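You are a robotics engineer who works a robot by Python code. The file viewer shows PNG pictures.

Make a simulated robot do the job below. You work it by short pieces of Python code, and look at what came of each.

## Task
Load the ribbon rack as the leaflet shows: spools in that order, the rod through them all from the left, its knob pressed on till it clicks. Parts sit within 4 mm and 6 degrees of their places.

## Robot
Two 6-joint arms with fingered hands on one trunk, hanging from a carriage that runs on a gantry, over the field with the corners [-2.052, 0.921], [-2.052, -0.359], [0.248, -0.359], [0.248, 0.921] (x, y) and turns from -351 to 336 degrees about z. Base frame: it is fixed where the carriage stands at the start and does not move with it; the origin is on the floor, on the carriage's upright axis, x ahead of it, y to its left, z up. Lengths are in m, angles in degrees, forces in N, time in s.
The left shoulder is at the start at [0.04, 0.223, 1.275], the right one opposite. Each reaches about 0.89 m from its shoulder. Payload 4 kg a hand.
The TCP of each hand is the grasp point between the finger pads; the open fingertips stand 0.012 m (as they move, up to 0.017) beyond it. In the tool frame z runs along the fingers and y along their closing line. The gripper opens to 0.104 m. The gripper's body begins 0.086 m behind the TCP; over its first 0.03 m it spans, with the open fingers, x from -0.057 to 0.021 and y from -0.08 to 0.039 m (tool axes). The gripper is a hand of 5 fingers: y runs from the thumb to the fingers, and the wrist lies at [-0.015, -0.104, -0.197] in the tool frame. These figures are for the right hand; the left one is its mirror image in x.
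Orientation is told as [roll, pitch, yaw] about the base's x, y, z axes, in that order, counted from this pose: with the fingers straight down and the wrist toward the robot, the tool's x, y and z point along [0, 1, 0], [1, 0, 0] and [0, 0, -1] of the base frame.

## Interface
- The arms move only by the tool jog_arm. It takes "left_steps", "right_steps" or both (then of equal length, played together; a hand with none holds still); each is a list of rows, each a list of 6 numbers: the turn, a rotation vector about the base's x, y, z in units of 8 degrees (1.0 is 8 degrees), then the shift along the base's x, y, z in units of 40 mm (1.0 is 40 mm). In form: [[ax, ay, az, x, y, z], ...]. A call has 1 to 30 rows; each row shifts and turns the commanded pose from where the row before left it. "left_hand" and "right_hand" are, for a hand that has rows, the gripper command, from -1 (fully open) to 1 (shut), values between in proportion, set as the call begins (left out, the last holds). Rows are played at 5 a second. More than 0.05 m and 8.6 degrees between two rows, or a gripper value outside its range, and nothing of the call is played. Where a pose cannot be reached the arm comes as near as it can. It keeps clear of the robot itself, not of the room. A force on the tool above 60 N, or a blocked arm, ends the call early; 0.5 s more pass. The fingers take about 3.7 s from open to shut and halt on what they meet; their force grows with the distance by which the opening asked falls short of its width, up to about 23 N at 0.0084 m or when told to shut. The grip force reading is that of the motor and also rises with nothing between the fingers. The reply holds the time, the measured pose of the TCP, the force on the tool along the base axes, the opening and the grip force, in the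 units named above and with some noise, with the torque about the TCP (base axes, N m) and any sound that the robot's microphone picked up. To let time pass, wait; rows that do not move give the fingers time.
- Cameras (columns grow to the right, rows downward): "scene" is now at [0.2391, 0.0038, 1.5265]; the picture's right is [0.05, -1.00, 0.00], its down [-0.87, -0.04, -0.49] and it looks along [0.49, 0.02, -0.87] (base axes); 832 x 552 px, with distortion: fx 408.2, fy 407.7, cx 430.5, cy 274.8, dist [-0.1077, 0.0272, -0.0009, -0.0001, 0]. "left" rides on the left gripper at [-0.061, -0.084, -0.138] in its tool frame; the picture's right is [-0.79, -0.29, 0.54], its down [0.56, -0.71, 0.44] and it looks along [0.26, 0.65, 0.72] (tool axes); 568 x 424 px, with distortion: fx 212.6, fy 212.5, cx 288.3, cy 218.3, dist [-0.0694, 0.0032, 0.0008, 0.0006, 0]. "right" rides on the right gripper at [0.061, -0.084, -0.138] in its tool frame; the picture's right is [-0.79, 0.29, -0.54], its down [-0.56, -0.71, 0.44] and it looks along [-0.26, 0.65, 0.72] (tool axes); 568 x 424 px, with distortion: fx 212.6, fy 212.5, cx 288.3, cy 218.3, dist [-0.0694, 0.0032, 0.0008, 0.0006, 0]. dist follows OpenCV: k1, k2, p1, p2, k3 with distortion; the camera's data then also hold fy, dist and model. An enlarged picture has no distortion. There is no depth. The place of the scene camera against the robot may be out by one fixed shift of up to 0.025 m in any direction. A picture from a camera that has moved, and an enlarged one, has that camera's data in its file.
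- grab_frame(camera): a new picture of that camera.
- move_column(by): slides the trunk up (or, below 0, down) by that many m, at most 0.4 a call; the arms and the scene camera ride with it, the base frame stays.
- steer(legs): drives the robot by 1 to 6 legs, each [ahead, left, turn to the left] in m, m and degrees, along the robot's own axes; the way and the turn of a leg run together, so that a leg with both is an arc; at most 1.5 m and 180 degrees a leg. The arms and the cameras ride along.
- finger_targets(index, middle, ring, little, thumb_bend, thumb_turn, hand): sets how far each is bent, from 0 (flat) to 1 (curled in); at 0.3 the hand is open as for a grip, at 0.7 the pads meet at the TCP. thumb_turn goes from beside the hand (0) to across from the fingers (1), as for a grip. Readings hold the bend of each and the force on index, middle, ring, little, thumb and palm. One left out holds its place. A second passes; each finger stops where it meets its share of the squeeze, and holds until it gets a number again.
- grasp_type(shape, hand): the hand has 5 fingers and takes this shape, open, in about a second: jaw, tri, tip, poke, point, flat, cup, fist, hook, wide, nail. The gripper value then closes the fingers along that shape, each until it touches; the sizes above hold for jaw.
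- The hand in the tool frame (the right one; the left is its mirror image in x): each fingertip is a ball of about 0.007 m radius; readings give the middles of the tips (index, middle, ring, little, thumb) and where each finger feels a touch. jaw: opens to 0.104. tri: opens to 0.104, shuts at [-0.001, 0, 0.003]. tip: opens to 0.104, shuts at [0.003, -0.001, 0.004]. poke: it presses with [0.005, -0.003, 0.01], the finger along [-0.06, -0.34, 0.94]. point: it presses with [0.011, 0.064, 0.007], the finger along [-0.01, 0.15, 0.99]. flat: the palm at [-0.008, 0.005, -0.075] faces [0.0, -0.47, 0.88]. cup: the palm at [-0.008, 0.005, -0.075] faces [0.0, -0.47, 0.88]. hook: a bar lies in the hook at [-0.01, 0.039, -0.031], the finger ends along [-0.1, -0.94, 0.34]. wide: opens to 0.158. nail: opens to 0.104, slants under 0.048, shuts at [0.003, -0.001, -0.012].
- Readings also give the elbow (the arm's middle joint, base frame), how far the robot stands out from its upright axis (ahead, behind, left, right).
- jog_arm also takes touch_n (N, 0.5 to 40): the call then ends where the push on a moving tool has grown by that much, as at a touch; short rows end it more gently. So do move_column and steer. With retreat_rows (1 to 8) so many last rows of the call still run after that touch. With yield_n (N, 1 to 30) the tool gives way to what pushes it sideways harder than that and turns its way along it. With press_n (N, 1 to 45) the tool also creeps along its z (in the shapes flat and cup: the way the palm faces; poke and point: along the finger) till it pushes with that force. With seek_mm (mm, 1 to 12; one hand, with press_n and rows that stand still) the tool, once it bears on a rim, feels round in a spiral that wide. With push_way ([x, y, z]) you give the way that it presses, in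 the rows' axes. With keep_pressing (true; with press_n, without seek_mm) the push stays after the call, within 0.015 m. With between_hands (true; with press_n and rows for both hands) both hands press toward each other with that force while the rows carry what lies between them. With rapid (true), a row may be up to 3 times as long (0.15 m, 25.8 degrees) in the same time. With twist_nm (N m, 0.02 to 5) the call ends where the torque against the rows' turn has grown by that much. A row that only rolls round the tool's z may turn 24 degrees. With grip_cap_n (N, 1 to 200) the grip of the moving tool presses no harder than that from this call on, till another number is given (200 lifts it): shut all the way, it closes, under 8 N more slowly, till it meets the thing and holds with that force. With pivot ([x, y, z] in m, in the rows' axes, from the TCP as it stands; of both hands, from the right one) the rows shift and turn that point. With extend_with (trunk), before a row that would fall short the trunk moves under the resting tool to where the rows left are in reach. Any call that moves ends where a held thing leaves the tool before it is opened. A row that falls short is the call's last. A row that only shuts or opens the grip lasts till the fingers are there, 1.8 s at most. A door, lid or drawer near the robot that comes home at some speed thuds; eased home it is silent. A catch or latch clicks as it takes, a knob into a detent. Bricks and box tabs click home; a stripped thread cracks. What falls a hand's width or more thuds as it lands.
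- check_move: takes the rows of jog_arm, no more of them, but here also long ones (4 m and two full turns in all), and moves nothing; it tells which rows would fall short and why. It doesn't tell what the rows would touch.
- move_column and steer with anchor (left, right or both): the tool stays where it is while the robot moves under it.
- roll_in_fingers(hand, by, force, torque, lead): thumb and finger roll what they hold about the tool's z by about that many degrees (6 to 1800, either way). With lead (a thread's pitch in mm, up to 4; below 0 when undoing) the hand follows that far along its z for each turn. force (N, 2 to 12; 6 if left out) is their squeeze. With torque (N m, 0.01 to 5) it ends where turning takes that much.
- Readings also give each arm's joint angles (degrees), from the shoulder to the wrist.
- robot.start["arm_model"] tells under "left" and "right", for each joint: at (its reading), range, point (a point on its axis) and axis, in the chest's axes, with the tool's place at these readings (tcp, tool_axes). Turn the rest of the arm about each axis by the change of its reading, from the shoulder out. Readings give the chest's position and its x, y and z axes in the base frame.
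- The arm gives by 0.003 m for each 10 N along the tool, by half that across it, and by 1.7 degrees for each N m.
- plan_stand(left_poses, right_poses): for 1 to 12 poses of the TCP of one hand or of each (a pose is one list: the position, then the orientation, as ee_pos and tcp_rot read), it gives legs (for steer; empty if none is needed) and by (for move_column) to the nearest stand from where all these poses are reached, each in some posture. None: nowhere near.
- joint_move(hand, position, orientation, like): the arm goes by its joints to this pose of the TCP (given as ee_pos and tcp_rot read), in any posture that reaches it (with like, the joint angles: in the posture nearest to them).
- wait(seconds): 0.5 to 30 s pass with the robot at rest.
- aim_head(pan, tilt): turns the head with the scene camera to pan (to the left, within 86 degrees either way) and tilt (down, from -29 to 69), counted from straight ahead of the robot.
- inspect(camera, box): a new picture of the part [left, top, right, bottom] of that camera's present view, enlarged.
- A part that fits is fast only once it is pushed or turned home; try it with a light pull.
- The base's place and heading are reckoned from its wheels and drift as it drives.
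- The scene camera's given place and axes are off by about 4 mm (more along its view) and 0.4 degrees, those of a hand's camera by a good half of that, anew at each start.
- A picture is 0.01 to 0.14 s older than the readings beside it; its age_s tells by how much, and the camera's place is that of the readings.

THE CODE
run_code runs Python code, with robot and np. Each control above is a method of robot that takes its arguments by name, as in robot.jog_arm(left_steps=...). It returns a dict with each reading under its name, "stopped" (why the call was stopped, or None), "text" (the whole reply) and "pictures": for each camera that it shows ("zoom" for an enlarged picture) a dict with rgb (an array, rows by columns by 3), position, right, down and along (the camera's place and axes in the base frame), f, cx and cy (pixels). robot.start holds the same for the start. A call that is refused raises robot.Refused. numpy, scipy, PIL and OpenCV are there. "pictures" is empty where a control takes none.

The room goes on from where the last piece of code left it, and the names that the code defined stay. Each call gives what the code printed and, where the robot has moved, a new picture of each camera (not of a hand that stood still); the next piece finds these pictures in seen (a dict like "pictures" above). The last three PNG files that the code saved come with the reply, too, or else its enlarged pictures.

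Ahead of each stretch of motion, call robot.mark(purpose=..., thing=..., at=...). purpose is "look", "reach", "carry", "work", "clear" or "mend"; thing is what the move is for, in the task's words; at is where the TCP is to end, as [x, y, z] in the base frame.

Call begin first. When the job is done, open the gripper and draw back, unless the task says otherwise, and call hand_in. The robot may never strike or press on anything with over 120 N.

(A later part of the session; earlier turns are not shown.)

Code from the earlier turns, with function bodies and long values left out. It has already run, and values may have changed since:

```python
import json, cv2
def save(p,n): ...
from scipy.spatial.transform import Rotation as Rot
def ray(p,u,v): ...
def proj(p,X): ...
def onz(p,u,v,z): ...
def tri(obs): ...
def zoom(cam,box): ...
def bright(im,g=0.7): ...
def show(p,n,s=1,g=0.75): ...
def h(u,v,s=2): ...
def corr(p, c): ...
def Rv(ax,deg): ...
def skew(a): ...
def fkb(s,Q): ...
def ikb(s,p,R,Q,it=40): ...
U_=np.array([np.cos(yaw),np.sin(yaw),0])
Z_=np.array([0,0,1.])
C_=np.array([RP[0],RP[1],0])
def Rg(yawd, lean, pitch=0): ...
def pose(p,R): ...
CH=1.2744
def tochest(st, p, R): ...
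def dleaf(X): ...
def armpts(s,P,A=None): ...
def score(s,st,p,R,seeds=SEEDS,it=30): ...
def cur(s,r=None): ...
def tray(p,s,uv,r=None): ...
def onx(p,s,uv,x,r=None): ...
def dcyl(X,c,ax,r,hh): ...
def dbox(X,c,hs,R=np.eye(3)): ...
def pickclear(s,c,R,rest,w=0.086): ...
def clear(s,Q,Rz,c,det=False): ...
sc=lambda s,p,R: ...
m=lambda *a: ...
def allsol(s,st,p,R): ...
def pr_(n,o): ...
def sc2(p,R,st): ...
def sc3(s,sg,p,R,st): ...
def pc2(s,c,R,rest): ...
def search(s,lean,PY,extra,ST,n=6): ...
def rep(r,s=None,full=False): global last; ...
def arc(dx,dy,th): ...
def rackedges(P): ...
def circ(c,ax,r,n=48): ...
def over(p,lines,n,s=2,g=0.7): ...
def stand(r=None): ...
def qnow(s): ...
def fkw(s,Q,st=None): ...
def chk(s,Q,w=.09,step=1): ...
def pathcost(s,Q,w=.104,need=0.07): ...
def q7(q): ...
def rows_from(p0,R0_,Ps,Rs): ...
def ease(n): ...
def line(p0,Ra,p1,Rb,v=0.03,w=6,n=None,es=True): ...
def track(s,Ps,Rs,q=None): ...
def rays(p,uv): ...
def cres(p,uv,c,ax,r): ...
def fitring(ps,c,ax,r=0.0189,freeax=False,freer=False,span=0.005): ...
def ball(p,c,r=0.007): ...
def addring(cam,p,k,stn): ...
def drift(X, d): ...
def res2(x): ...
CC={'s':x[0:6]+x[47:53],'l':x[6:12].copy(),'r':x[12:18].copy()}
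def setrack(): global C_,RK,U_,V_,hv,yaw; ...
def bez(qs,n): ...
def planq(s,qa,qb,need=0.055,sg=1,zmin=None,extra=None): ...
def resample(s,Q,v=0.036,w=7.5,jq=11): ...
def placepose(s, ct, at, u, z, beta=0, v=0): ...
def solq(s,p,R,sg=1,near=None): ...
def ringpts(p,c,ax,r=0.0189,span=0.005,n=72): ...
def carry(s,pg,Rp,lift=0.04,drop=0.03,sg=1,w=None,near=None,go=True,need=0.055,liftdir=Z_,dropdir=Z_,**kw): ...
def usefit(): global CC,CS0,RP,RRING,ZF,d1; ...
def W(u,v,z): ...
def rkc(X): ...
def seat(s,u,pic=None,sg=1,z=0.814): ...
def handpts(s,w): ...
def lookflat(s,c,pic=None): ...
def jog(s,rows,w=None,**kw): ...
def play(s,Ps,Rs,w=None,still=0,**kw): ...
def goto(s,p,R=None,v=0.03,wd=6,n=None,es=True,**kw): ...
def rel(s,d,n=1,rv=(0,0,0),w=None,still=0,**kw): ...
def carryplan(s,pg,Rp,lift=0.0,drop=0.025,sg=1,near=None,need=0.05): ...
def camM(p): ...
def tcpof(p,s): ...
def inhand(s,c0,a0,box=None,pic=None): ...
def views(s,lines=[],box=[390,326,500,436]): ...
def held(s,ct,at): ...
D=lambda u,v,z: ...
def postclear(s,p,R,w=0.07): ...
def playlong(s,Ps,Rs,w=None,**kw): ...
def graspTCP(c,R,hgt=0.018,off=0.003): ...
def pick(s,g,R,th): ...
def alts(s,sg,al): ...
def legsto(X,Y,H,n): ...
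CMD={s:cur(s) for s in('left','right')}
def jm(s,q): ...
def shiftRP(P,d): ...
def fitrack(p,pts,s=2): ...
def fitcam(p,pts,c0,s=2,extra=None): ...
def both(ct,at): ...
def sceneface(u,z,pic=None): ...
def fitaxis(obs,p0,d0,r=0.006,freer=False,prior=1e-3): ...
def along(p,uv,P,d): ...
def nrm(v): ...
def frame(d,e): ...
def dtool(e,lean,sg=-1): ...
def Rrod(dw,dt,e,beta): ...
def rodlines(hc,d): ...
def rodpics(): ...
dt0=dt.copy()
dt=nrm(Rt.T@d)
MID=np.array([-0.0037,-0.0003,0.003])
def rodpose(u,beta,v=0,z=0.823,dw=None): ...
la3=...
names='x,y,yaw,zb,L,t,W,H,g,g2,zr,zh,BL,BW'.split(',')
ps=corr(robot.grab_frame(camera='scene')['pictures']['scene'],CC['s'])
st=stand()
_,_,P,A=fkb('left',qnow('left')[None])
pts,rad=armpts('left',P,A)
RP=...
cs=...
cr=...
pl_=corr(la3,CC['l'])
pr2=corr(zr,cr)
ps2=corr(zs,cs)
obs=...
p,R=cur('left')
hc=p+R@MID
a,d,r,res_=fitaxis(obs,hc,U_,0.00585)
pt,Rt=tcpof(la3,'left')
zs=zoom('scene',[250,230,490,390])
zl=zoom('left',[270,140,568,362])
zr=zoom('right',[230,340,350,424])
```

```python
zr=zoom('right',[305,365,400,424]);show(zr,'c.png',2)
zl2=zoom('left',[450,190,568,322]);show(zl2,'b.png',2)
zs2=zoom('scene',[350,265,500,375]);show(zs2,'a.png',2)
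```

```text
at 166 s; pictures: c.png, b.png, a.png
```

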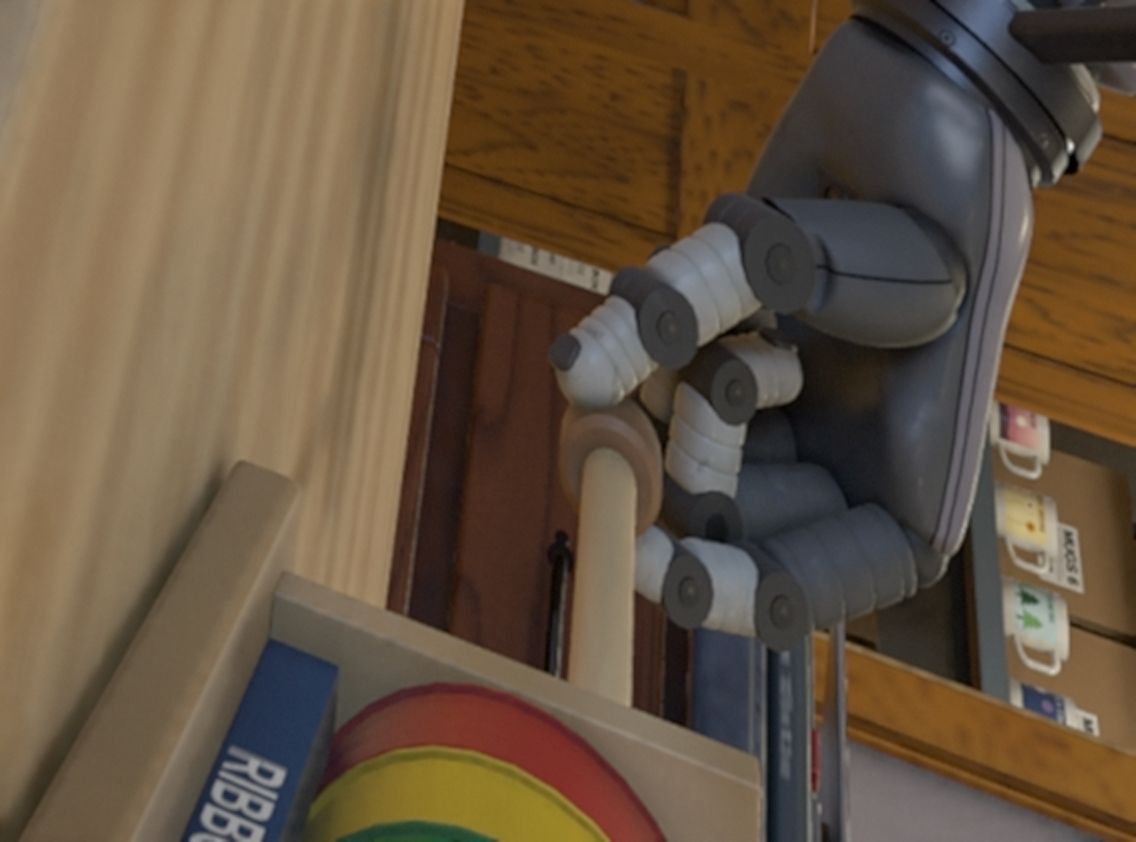

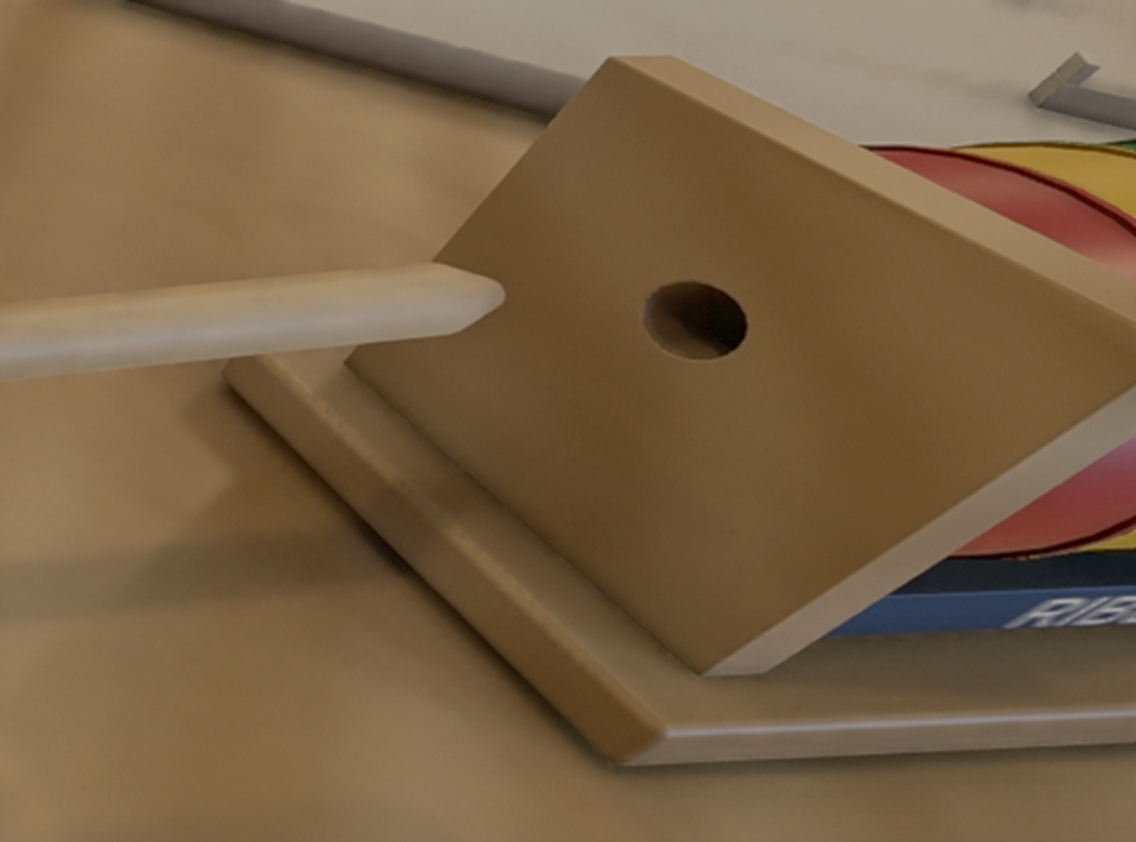

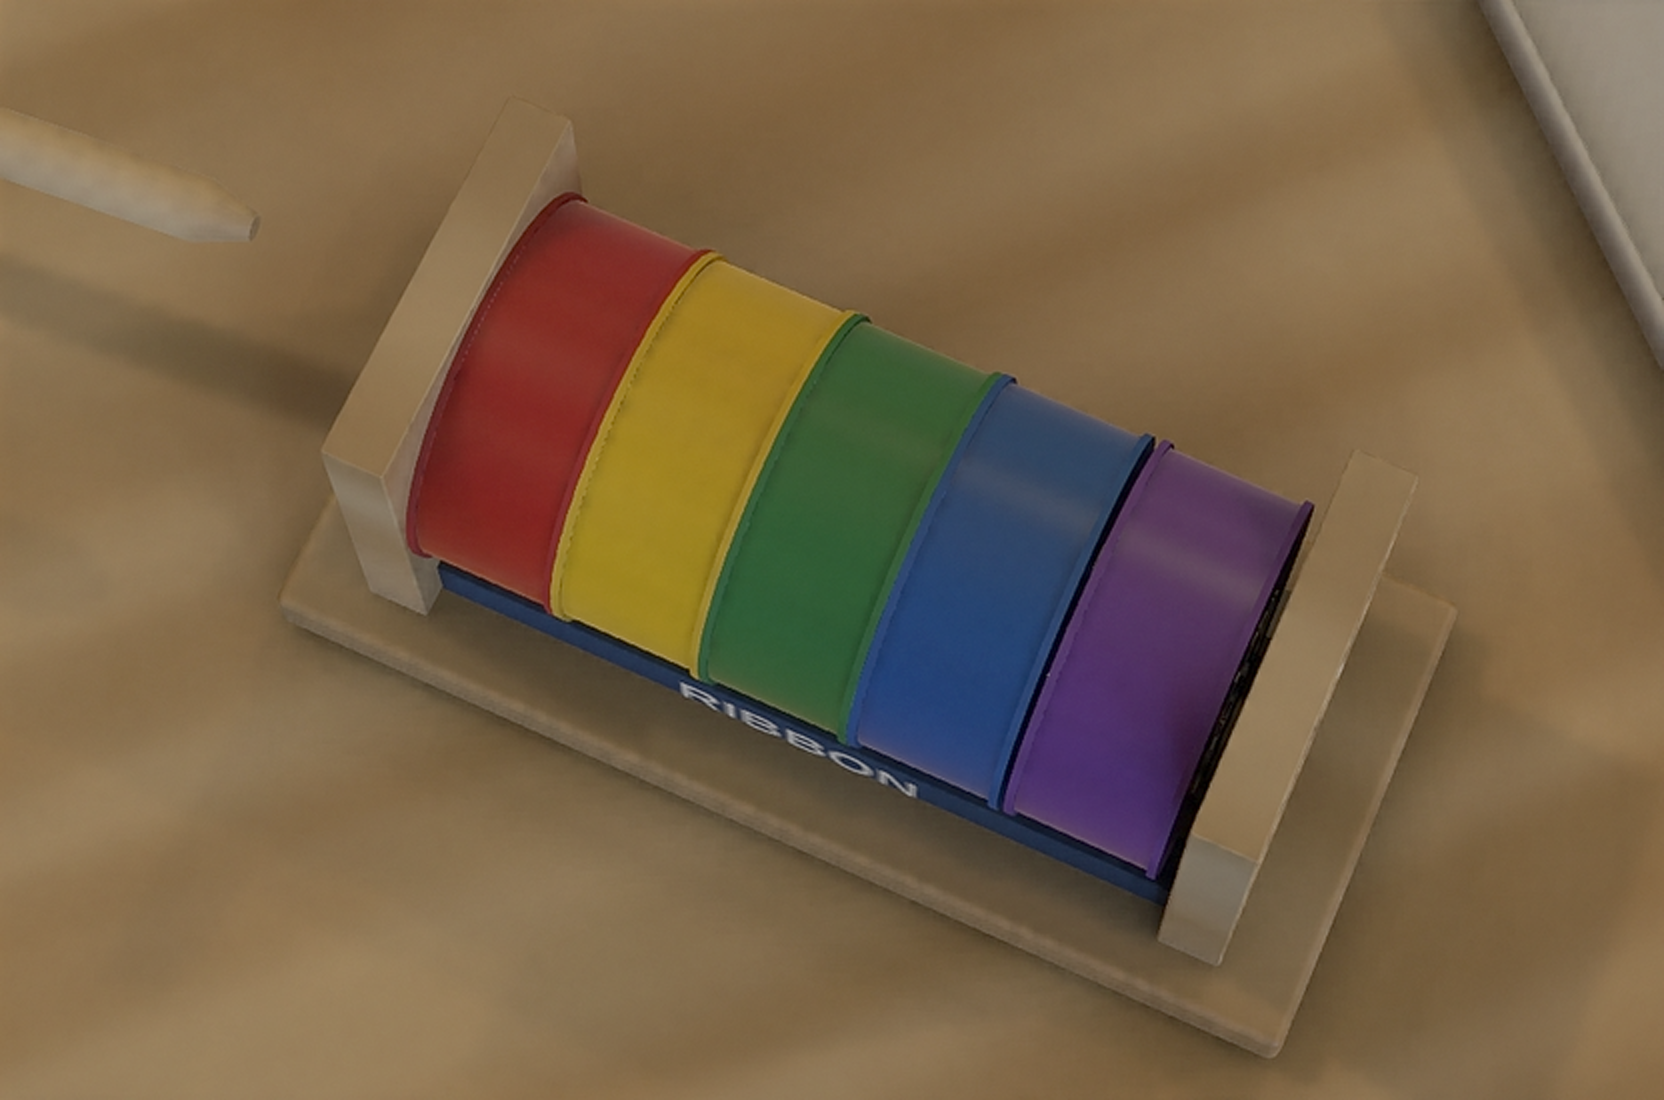

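```python
def same(p,ref):
    q=dict(p)
    for k in('position','right','down','along'):q[k]=ref[k]
    return q
print(zl['position']-zl2['position'],zl['along']-zl2['along'],zs['along']-zs2['along'])
LP=[('-L-t,W,H',(609,57)),('-L,W,H',(670,55)),('-L-t,W,zb',(345,361)),('-L-t,-W,zb',(700,675)),('-L,-W,zb',(763,674)),('-BL,-BW,zb',(665,730)),('-BL,-BW,zb-0.01',(617,768)),('-BL,BW,zb-0.01',(219,375)),('-L-t,0,zh',(694,320))]
RP=fitrack(corr(zl2,CC['l']),LP);setrack()
SP=[('-L-t,W,H',(511,95)),('-L,W,H',(571,120)),('-L-t,-W,H',(321,450)),('-L,-W,H',(382,478)),('-L-t,-W,zb',(370,591)),('-L,-W,zb',(426,616)),('L,W,H',(1356,450)),('L+t,W,H',(1418,476)),('L,-W,H',(1193,835)),('L+t,-W,H',(1258,863)),('L,-W,zb',(1158,939)),('L+t,-W,zb',(1221,966)),('-BL,-BW,zb',(278,601)),('BL,-BW,zb',(1277,1048)),('BL,BW,zb',(1458,608))]
CC['s']=fitcam(zs2,SP,CC['s'])
cr=fitcam(zr,[('-L,-W,zb',(274,596)),('-L-t,-W,zb',(286,572)),('-L,-W,H',(757,788)),('-L-t,-W,H',(757,757)),('-BL,-BW,zb',(301,485)),('-BL,-BW,zb-0.01',(241,459)),('-L,-g2,zb',(270,640))],cr)
pl_=corr(same(zl,zl2),CC['l']);pl2=corr(zl2,CC['l']);pr2=corr(zr,cr);ps2=corr(same(zs,zs2),CC['s']);ps3=corr(zs2,CC['s'])
oL=[(pl_,h(*uv)) for uv in [(160,397),(160,445)]]+[(pl2,h(*uv)) for uv in [(5,301),(5,380),(420,264),(440,336)]]
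oR=[(pr2,h(*uv)) for uv in [(580,500),(636,500),(569,675),(631,700)]]
oS=[(ps2,h(*uv)) for uv in [(206,162),(192,201)]]+[(ps3,h(*uv)) for uv in [(20,113),(5,178),(200,174),(175,237)]]
p,R=cur('left');hc=p+R@MID;print('hc',rkc(hc),'zh',RP[11])
for nm,obs in(('LS',oL+oS),('LR',oL+oR),('RS',oR+oS),('all',oL+oR+oS)):
    a,d,r,res_=fitaxis(obs,hc,U_,0.00585);print(nm,rkc(a),RK.T@d,rkc(a+0.203*d),res_)
print('tip',along(pl2,h(490,295),a,d),along(ps3,h(254,228),a,d),rkc(tri([(pl2,*h(490,295)),(ps3,*h(254,228))])[0]) if 0 else '')
o,v=ray(pl2,*h(694,320));print('hole',rkc(o+v*((W(-0.0845,0,0)-o)@U_)/(v@U_)))
pt,Rt=tcpof(zl2,'left');print(Rt.T@d,Rt.T@(a-pt))
```

```text
[0. 0. 0.] [0. 0. 0.] [0. 0. 0.]
rack shift uvz [0.0001 0.001  0.0001] yaw -0.24 res [ 0.4 -0.3  1.4  0.2 -1.6  0.8 -3.   0.4 -1.6 -0.4  1.1  2.1  1.6 -2.   0.1 -4.9 -0.4  0.3]
cam [ 0.0067  0.007  -0.024   0.0017  0.0054 -0.0081] res [ 0.   0.   0.3  0.3 -0.3  0.4  0.5  0.2  0.4 -0.7  0.8 -0.6 -0.9 -0.3  0.8  0.4 -0.9 -0.6  0.3  0.2 -0.1  0.3 -1.3  0.3 -1.3  0.   0.2  0.7  0.6
 -3.2]
cam [ 0.0027 -0.0021 -0.0015  0.0022 -0.0002 -0.0004] res [-0.1 -0.6 -1.2  0.6  0.5 -0.2 -0.5  1.2  0.2 -1.1  3.2  1.7 -0.2 -1. ]
hc [-0.3232 -0.013   0.8225] zh 0.8239891557968954
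LS [-0.3232 -0.0123  0.8257] [0.997  0.0755 0.0145] [-0.1208  0.003   0.8287] [ 0.13  0.29  0.39  0.12 -0.02  0.19 -0.2  -0.23  0.15  0.02  0.14  0.18]
LR [-0.3232 -0.0126  0.826 ] [0.997  0.0764 0.0135] [-0.1208  0.0029  0.8288] [ 0.16  0.23  0.41  0.08 -0.01  0.16  0.53  0.44  0.21  0.22]
RS [-0.3232 -0.0124  0.826 ] [0.997  0.0758 0.0135] [-0.1208  0.003   0.8288] [ 0.52  0.46  0.19  0.24 -0.21 -0.22  0.13  0.03  0.12  0.2 ]
all [-0.3232 -0.0125  0.826 ] [0.997  0.0762 0.0134] [-0.1208  0.003   0.8287] [ 0.07  0.33  0.35  0.15 -0.04  0.2   0.51  0.47  0.16  0.27 -0.14 -0.3   0.17 -0.    0.15  0.17]
tip 0.20310709517878567 0.20251374191189558 
hole [-0.0845 -0.      0.8241]
[-0.8025 -0.1691  0.5722] [-0.0056  0.001   0.0002]
at 166 s; pictures: none, as the robot has not moved
```

```python
ZH=RP[11]
ROD=[a.copy(),d.copy()]
def rodto(hg,dg,n=6,still=2,db=0,**kw):
    global ROD
    a,d=ROD;dg=nrm(dg);ax=np.cross(d,dg);Rr=Rv(dg,db)@Rot.from_rotvec(ax).as_matrix();p,R=CMD['left']
    at,dtt=R.T@(a-p),R.T@d
    r=goto('left',hg+Rr@(p-a),Rr@R,n=n,still=still,**kw);p,R=CMD['left'];ROD=[p+R@at,R@dtt]
    print('   rod',rkc(ROD[0]),RK.T@ROD[1],'F',RK.T@np.array(r.get('left_mean force',r['left_force'])));return r
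rodto(W(-0.0845-0.203-0.004,0,ZH),D(1,0,-0.003),n=7)
zl=zoom('left',[270,140,568,362]);show(zl,'b.png',2)
zs=zoom('scene',[250,230,490,390]);over(corr(zs,CC['s']),rackedges(RP),'a.png')
zl2=zoom('left',[440,190,568,322]);show(zl2,'c.png',2)
```

```text
t 167.6 stopped None
left ee_pos=[0.2353, 0.2625, 0.8217] tcp_rot=[-37.2, -9.9, 54.1] force=[-0.6, -0.4, -1.6] moment=[0.01, 0.01, 0.02] grip_width=0.0172 finger forces=[15.0, 0.1, 0.0, 0.0, 14.9, 0.0] joint angles=[-5.3, 43.0, 0.0, 104.5, 75.8, -44.8, 5.0]
   left_mean force: [0.07, -0.06, -0.24]
   left_touch: [[-0.0059, 0.0107, 0.0026], -, -, -, [-0.0005, -0.0122, 0.0022]]
   right_mean force: [0.02, 0.01, -0.17]
   left joints allow a turn about the tool's z of: [100.0, -100.0]
   lag mm [-0.5  1.4  1. ] deg [ 0.1 -0.4 -0. ]
   rod [-0.2915  0.      0.824 ] [ 1.      0.0001 -0.003 ] F [ 0.0918  0.0084 -0.24  ]
at 168 s; pictures: scene, left, b.png, a.png, c.png
```

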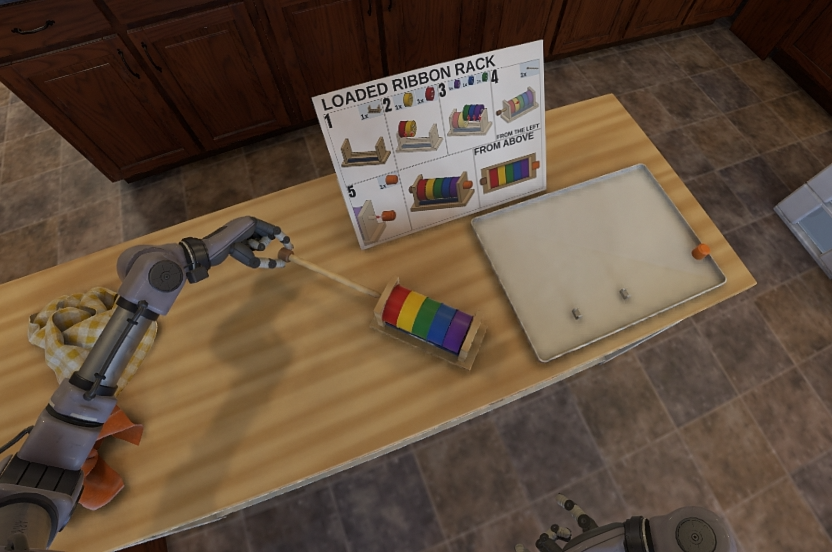

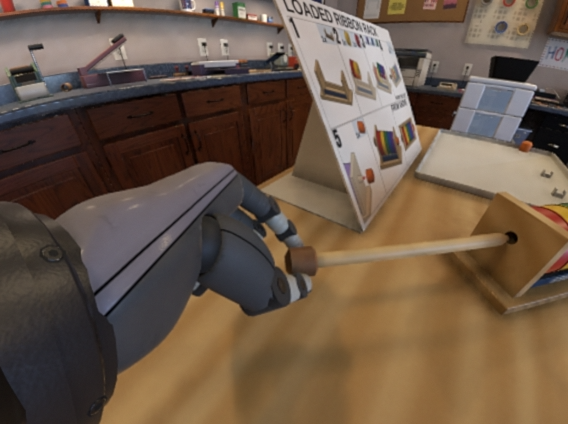

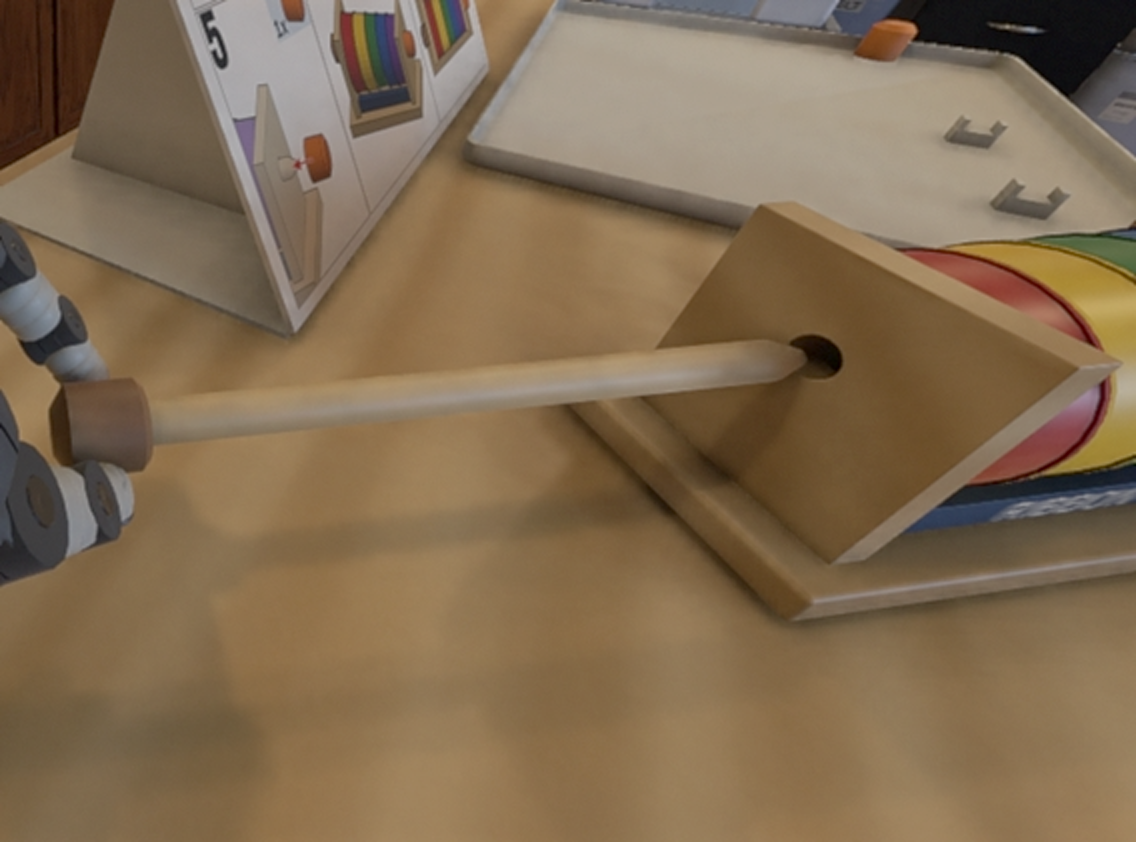

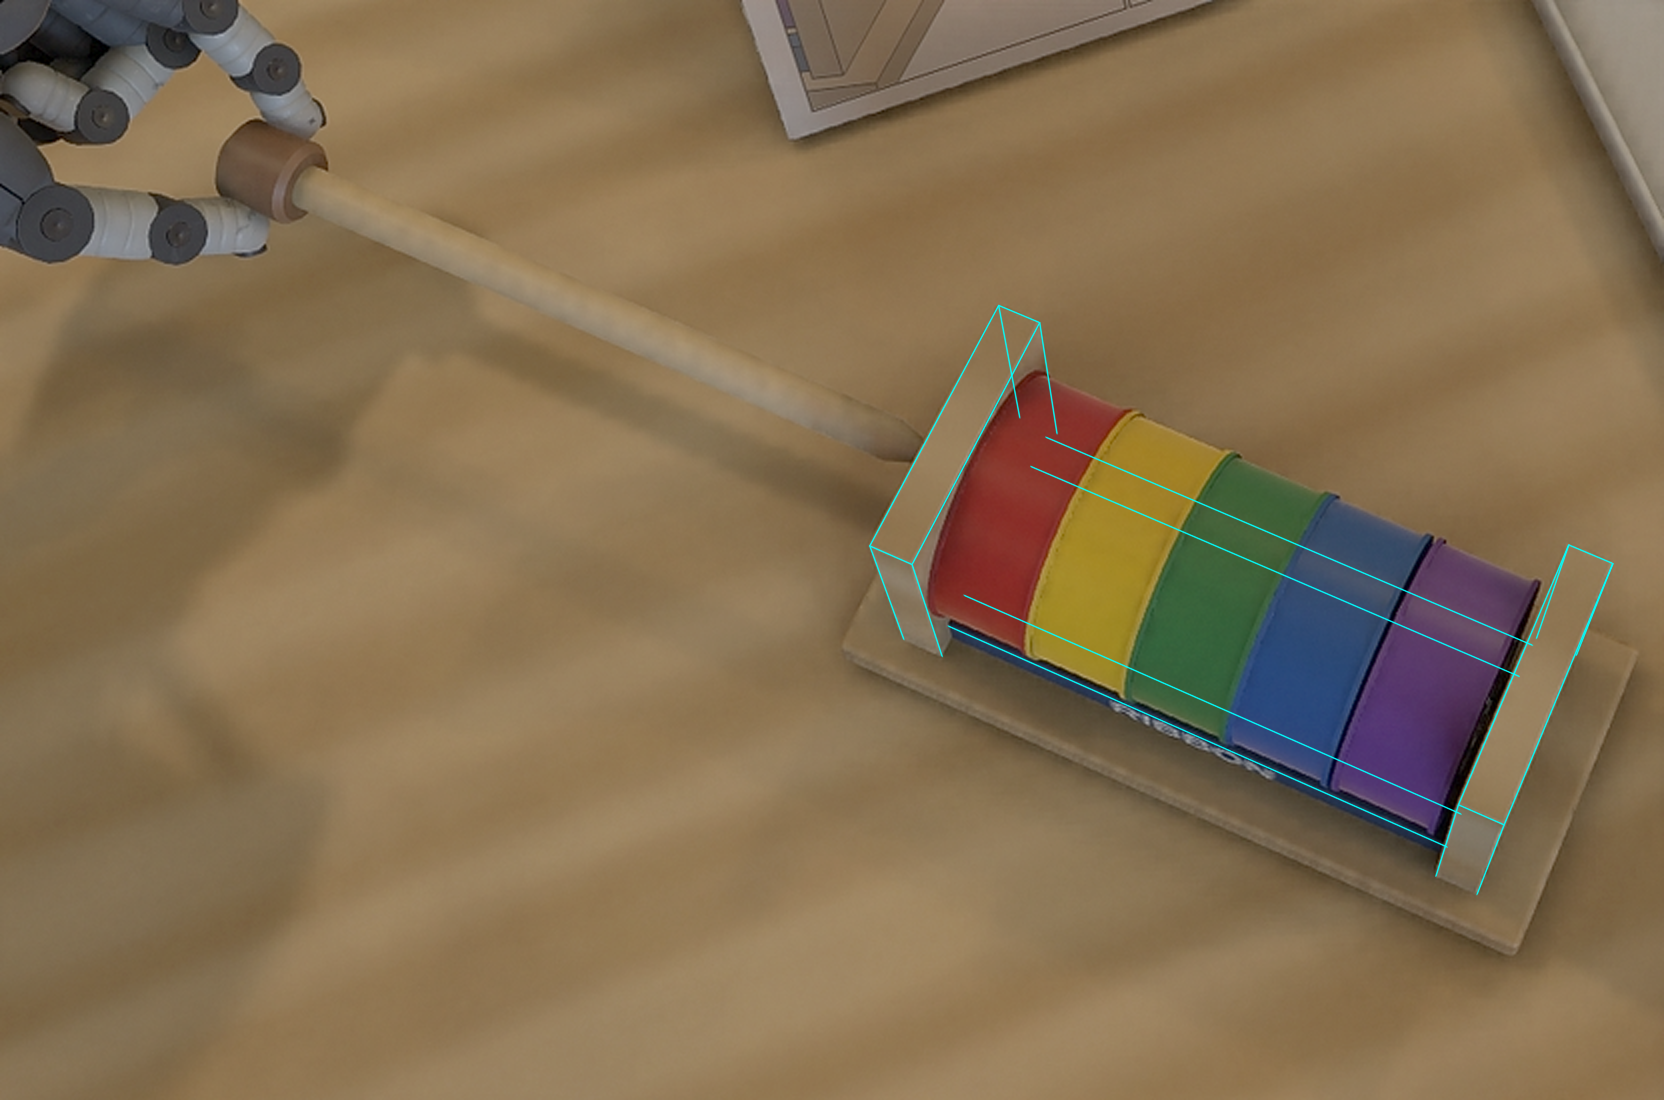

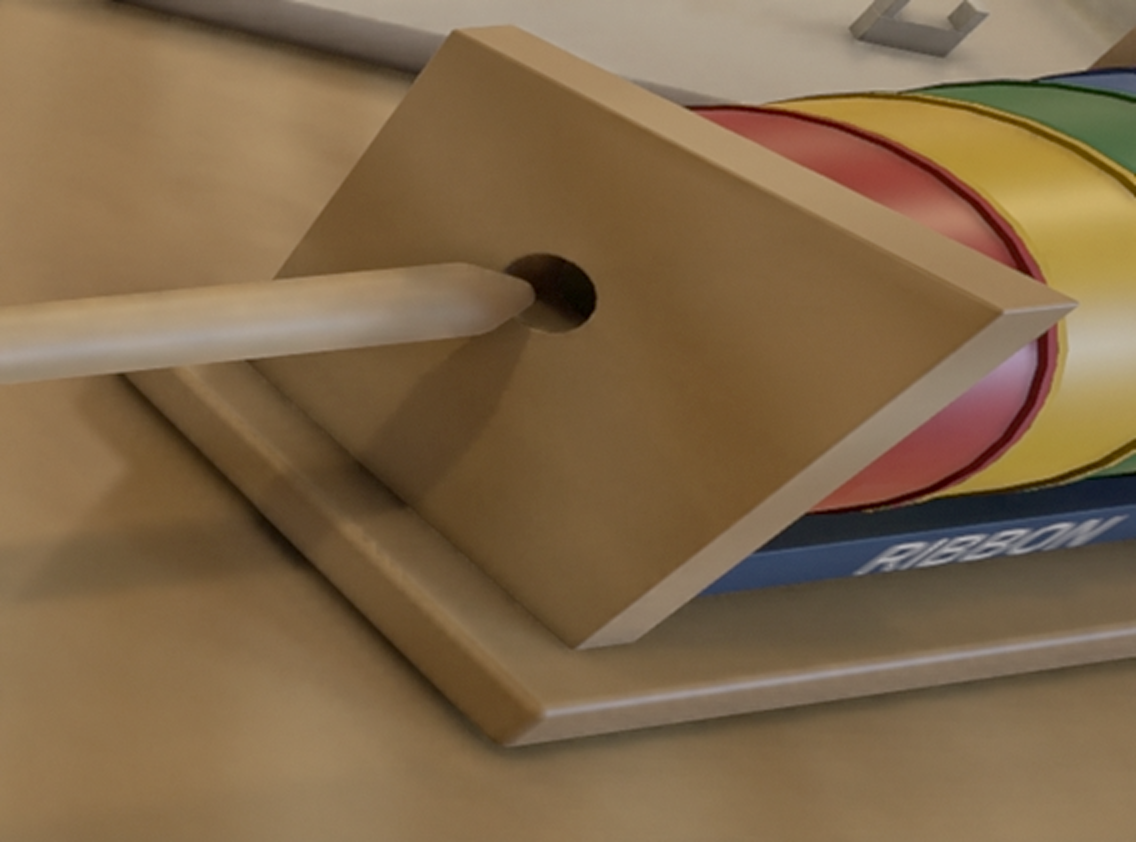

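```python
robot.mark(purpose='work',thing='rod through the spools',at=[float(v) for v in W(-0.099,0,ZH)])
def rodpath(way,still=2,**kw):
    # way: list of (head centre, direction, n rows)
    global ROD
    a,d=ROD;p,R=CMD['left'];at,dtt=R.T@(a-p),R.T@d;Ps=[];Rs=[]
    for hg,dg,n in way:
        dg=nrm(dg)
        for t in np.arange(1,n+1)/n:
            Rn=Rot.from_rotvec(np.cross(d,dg)*t).as_matrix()@R;Rs.append(Rn);Ps.append(a+(hg-a)*t-Rn@at)
        a,d,R=hg,dg,Rn
    r=play('left',Ps,Rs,still=still,**kw);p,R=CMD['left'];ROD=[p+R@at,R@dtt]
    print('   rod',rkc(ROD[0]),RK.T@ROD[1],'F',RK.T@np.array(r.get('left_mean force',r['left_force'])));return r
def pics():
    global zl,zs,zs2,zr
    zl=zoom('left',[270,140,568,362]);show(zl,'b.png',2)
    zs=zoom('scene',[290,235,500,375]);over(corr(zs,CC['s']),rackedges(RP)[:16],'a.png')
    zr=zoom('right',[305,365,400,424]);show(zr,'c.png',2)
rodpath([(W(-0.288,0,ZH),D(1,0,-0.011),2),(W(-0.235,0,ZH),D(1,0,-0.008),15)],touch_n=3)
pics()
```

```text
t 171.6 stopped None
left ee_pos=[0.2757, 0.2225, 0.8213] tcp_rot=[-36.6, -9.8, 54.0] force=[-0.7, 0.5, 0.0] moment=[0.01, 0.03, -0.01] grip_width=0.0172 finger forces=[15.2, 0.0, 0.0, 0.0, 14.7, 0.1] joint angles=[-7.1, 33.8, 0.0, 112.1, 61.4, -49.0, 12.0]
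   left_mean force: [-0.59, 1.1, -0.07]
   left_touch: [[-0.0059, 0.0108, 0.0038], -, -, -, [-0.0006, -0.0128, 0.0017]]
   right_mean force: [0.1, 0.08, -0.01]
   left joints allow a turn about the tool's z of: [110.0, -90.0]
   lag mm [0.5 1.9 0.6] deg [ 0.2 -0.  -0. ]
   rod [-0.235  0.     0.824] [ 1.     0.    -0.008] F [-1.2     0.3437 -0.07  ]
at 172 s; pictures: scene, left, b.png, a.png, c.png
```

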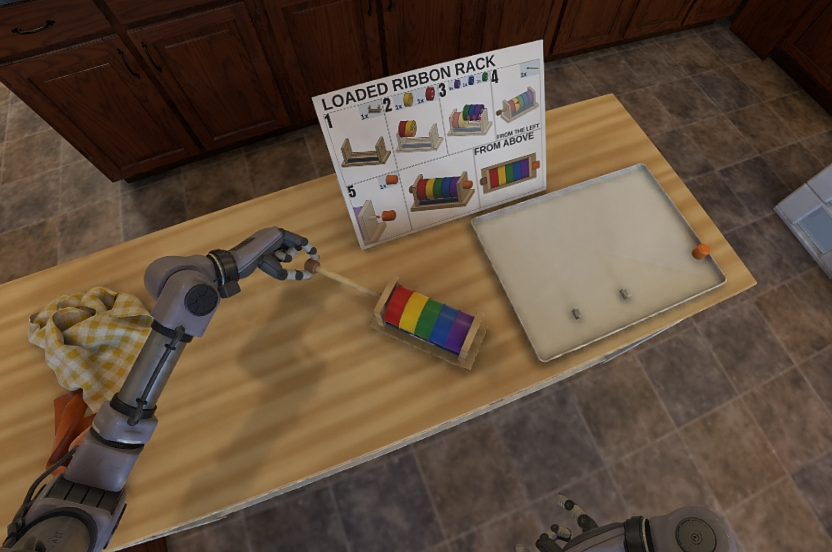

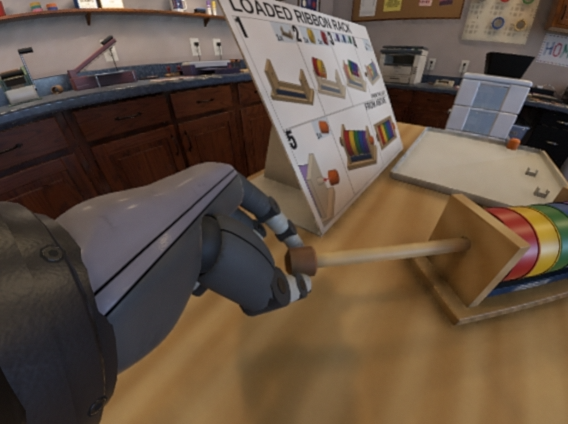

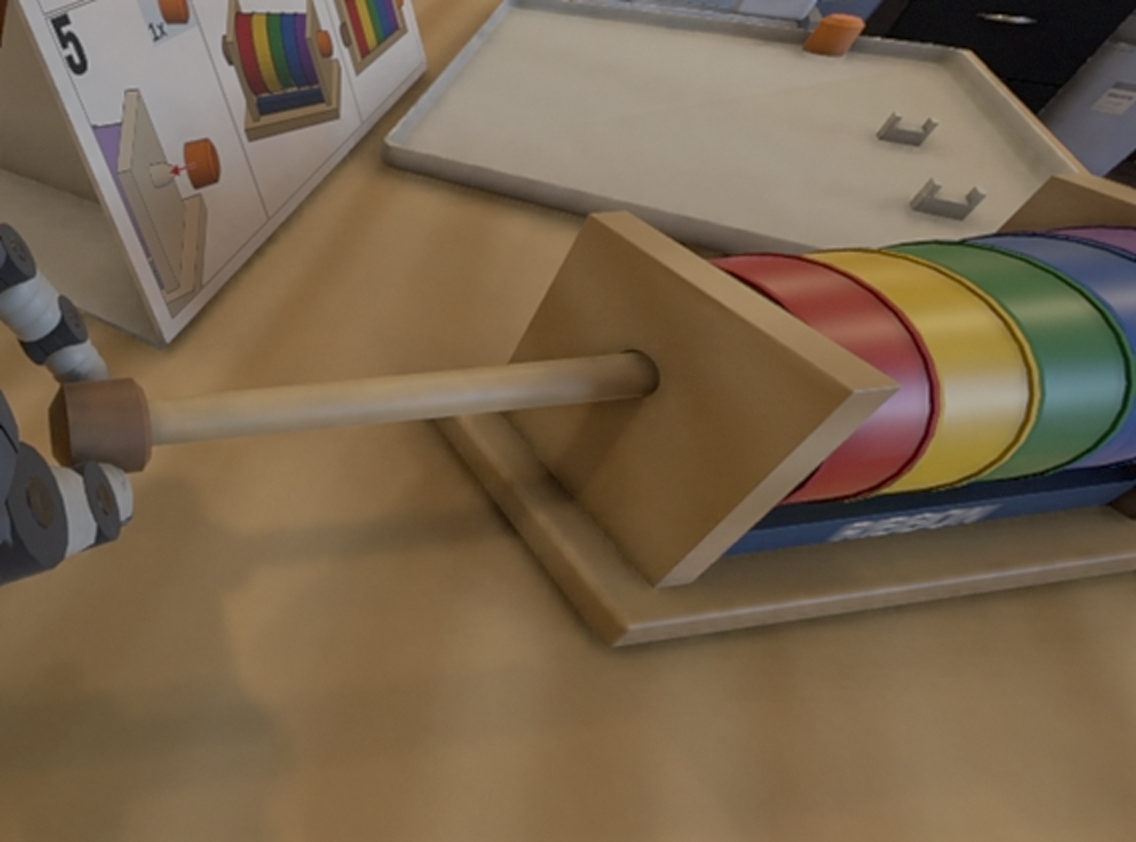

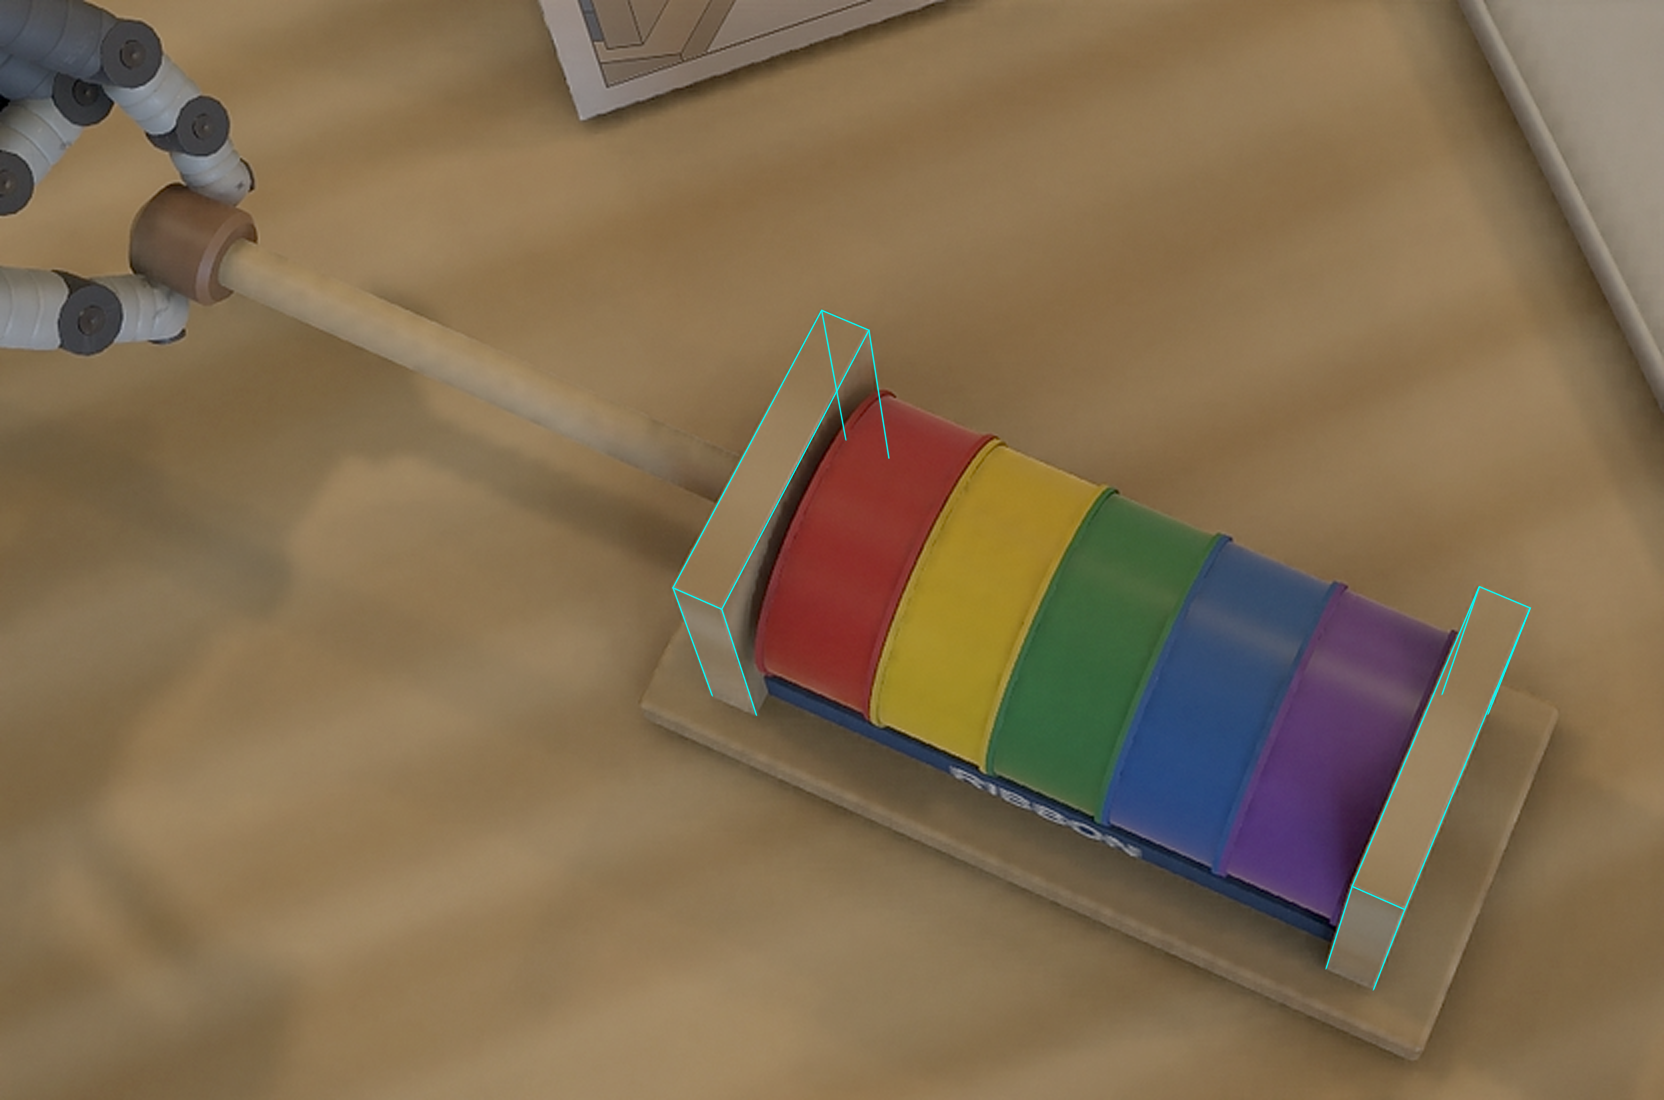

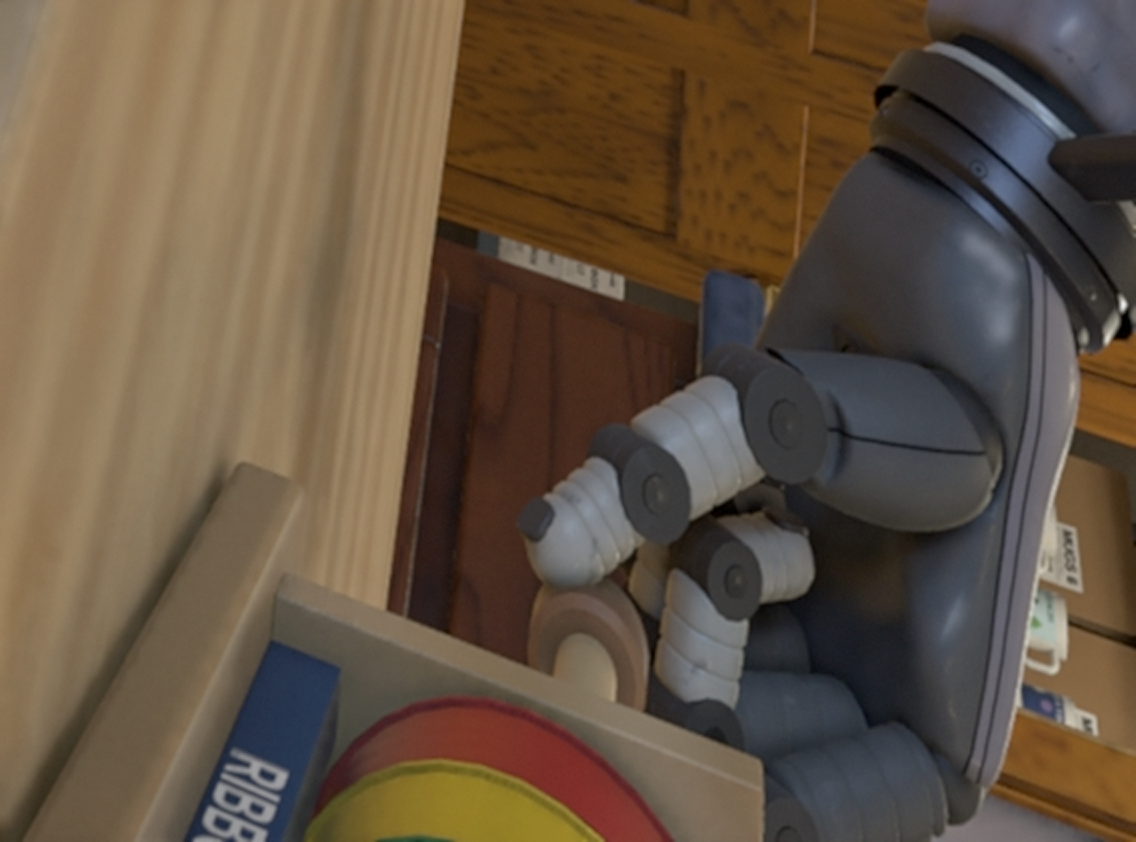

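```python
ps2=corr(zs,CC['s'])
RPn=fitrack(ps2,[('-BL,-BW,zb',(640,706)),('BL,-BW,zb',(1419,1054)),('BL,BW,zb',(1559,711)),('-L,-W,zb',(756,715)),('L,-W,zb',(1326,969)),('L+t,-W,zb',(1375,990))])
cl=fitcam(zl,[('-L-t,W,H',(589,213)),('-L,W,H',(627,211)),('-L-t,-W,H',(854,392)),('-L,-W,H',(898,388)),('-L-t,-W,zb',(657,587)),('-L,-W,zb',(693,583)),('-BL,-BW,zb',(629,631)),('-BL,-BW,zb-0.01',(615,648))],CC['l'])
pl_=corr(zl,cl);pr2=corr(zr,cr)
oL=[(pl_,h(*uv)) for uv in [(160,397),(160,445),(600,354),(600,402)]]
oS=[(ps2,h(*uv)) for uv in [(258,245),(238,290),(738,457),(714,502)]]
oR=[(pr2,h(*uv)) for uv in [(554,672),(615,690)]]
for nm,obs in(('LS',oL+oS),('all',oL+oR+oS)):
    a,d,r,res_=fitaxis(obs,ROD[0],U_,0.006);print(nm,rkc(a),RK.T@d,rkc(a+0.15*d),res_)
for nm,uv in (('red L',(884,391)),('r/y',(995,438)),('y/g',(1107,488)),('g/b',(1222,535)),('b/p',(1338,583)),('p R',(1458,632))):
    print(nm,rkc(onz(ps2,*h(*uv),0.817+0.008)))
```

```text
rack shift uvz [ 0.0001  0.0003 -0.0019] yaw -0.03 res [-0.3 -0.2 -0.1  0.3  0.7 -2.4  0.9  0.6 -0.1  0.1 -1.   0.2]
cam [ 0.0006 -0.0033 -0.0001 -0.     -0.0016  0.0058] res [ 0.5  0.7 -0.   0.1 -0.2  0.3  2.9 -0.6 -1.7  0.8 -0.5  0.1  0.9 -0.8 -1.4 -0.5]
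LS [-0.235   0.0007  0.8258] [ 0.9999 -0.007  -0.0099] [-0.085  -0.0003  0.8244] [ 0.01 -0.01  0.35  0.41 -0.28 -0.28 -0.22 -0.28]
all [-0.235   0.0015  0.8243] [ 0.9999 -0.0125  0.0012] [-0.085  -0.0003  0.8245] [ 0.42 -0.32  0.34  0.41  0.23 -0.08 -0.54  0.01 -0.22 -0.28]
red L [-0.07   0.034  0.825]
r/y [-0.0418  0.034   0.825 ]
y/g [-0.0135  0.0335  0.825 ]
g/b [0.0148 0.0338 0.825 ]
b/p [0.0431 0.0341 0.825 ]
p R [0.0719 0.0345 0.825 ]
at 172 s; pictures: none, as the robot has not moved
```

```python
p_=corr(zs2,CC['s'])
for nm,uv in (('red L',(570,193)),('r/y',(712,252)),('y/g',(855,313)),('g/b',(1003,374)),('bR',(1149,435)),('pL',(1166,441)),('p R',(1309,502))):
    print(nm,rkc(onz(p_,*h(*uv),0.826)))
def unwrap(p,zc=0.818,r=0.035,name='a.png'):
    us=np.arange(-0.09,0.09,0.00012);th=np.radians(np.arange(60,-100,-0.25))
    X=np.array([[u,r*np.sin(t),zc+r*np.cos(t)] for t in th for u in us]);X=C_+X@RK.T
    uv=proj(p,X).reshape(len(th),len(us),2).astype(np.float32);im=cv2.remap(bright(p['rgb'],0.7),uv[...,0],uv[...,1],cv2.INTER_CUBIC)
    for u in np.arange(-0.08,0.081,0.002):
        x=int(round((u+0.09)/0.00012));k=round(u*1000);cv2.line(im,(x,240),(x,240-(24 if k%10==0 else 10)),(255,255,255),1)
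        if k%10==0:cv2.putText(im,str(k),(x-14,205),0,0.5,(255,255,255),1,cv2.LINE_AA)
    save(im,name)
unwrap(p_,0.817,name='a.png')
zs3=zoom('scene',[350,265,500,375]);unwrap(corr(zs3,CC['s']),0.817,name='b.png')
```

```text
red L [-0.0738  0.0332  0.826 ]
r/y [-0.0458  0.0334  0.826 ]
y/g [-0.0178  0.0333  0.826 ]
g/b [0.0107 0.0336 0.826 ]
bR [0.0385 0.0337 0.826 ]
pL [0.0416 0.0339 0.826 ]
p R [0.0685 0.0338 0.826 ]
at 172 s; pictures: a.png, b.png
```

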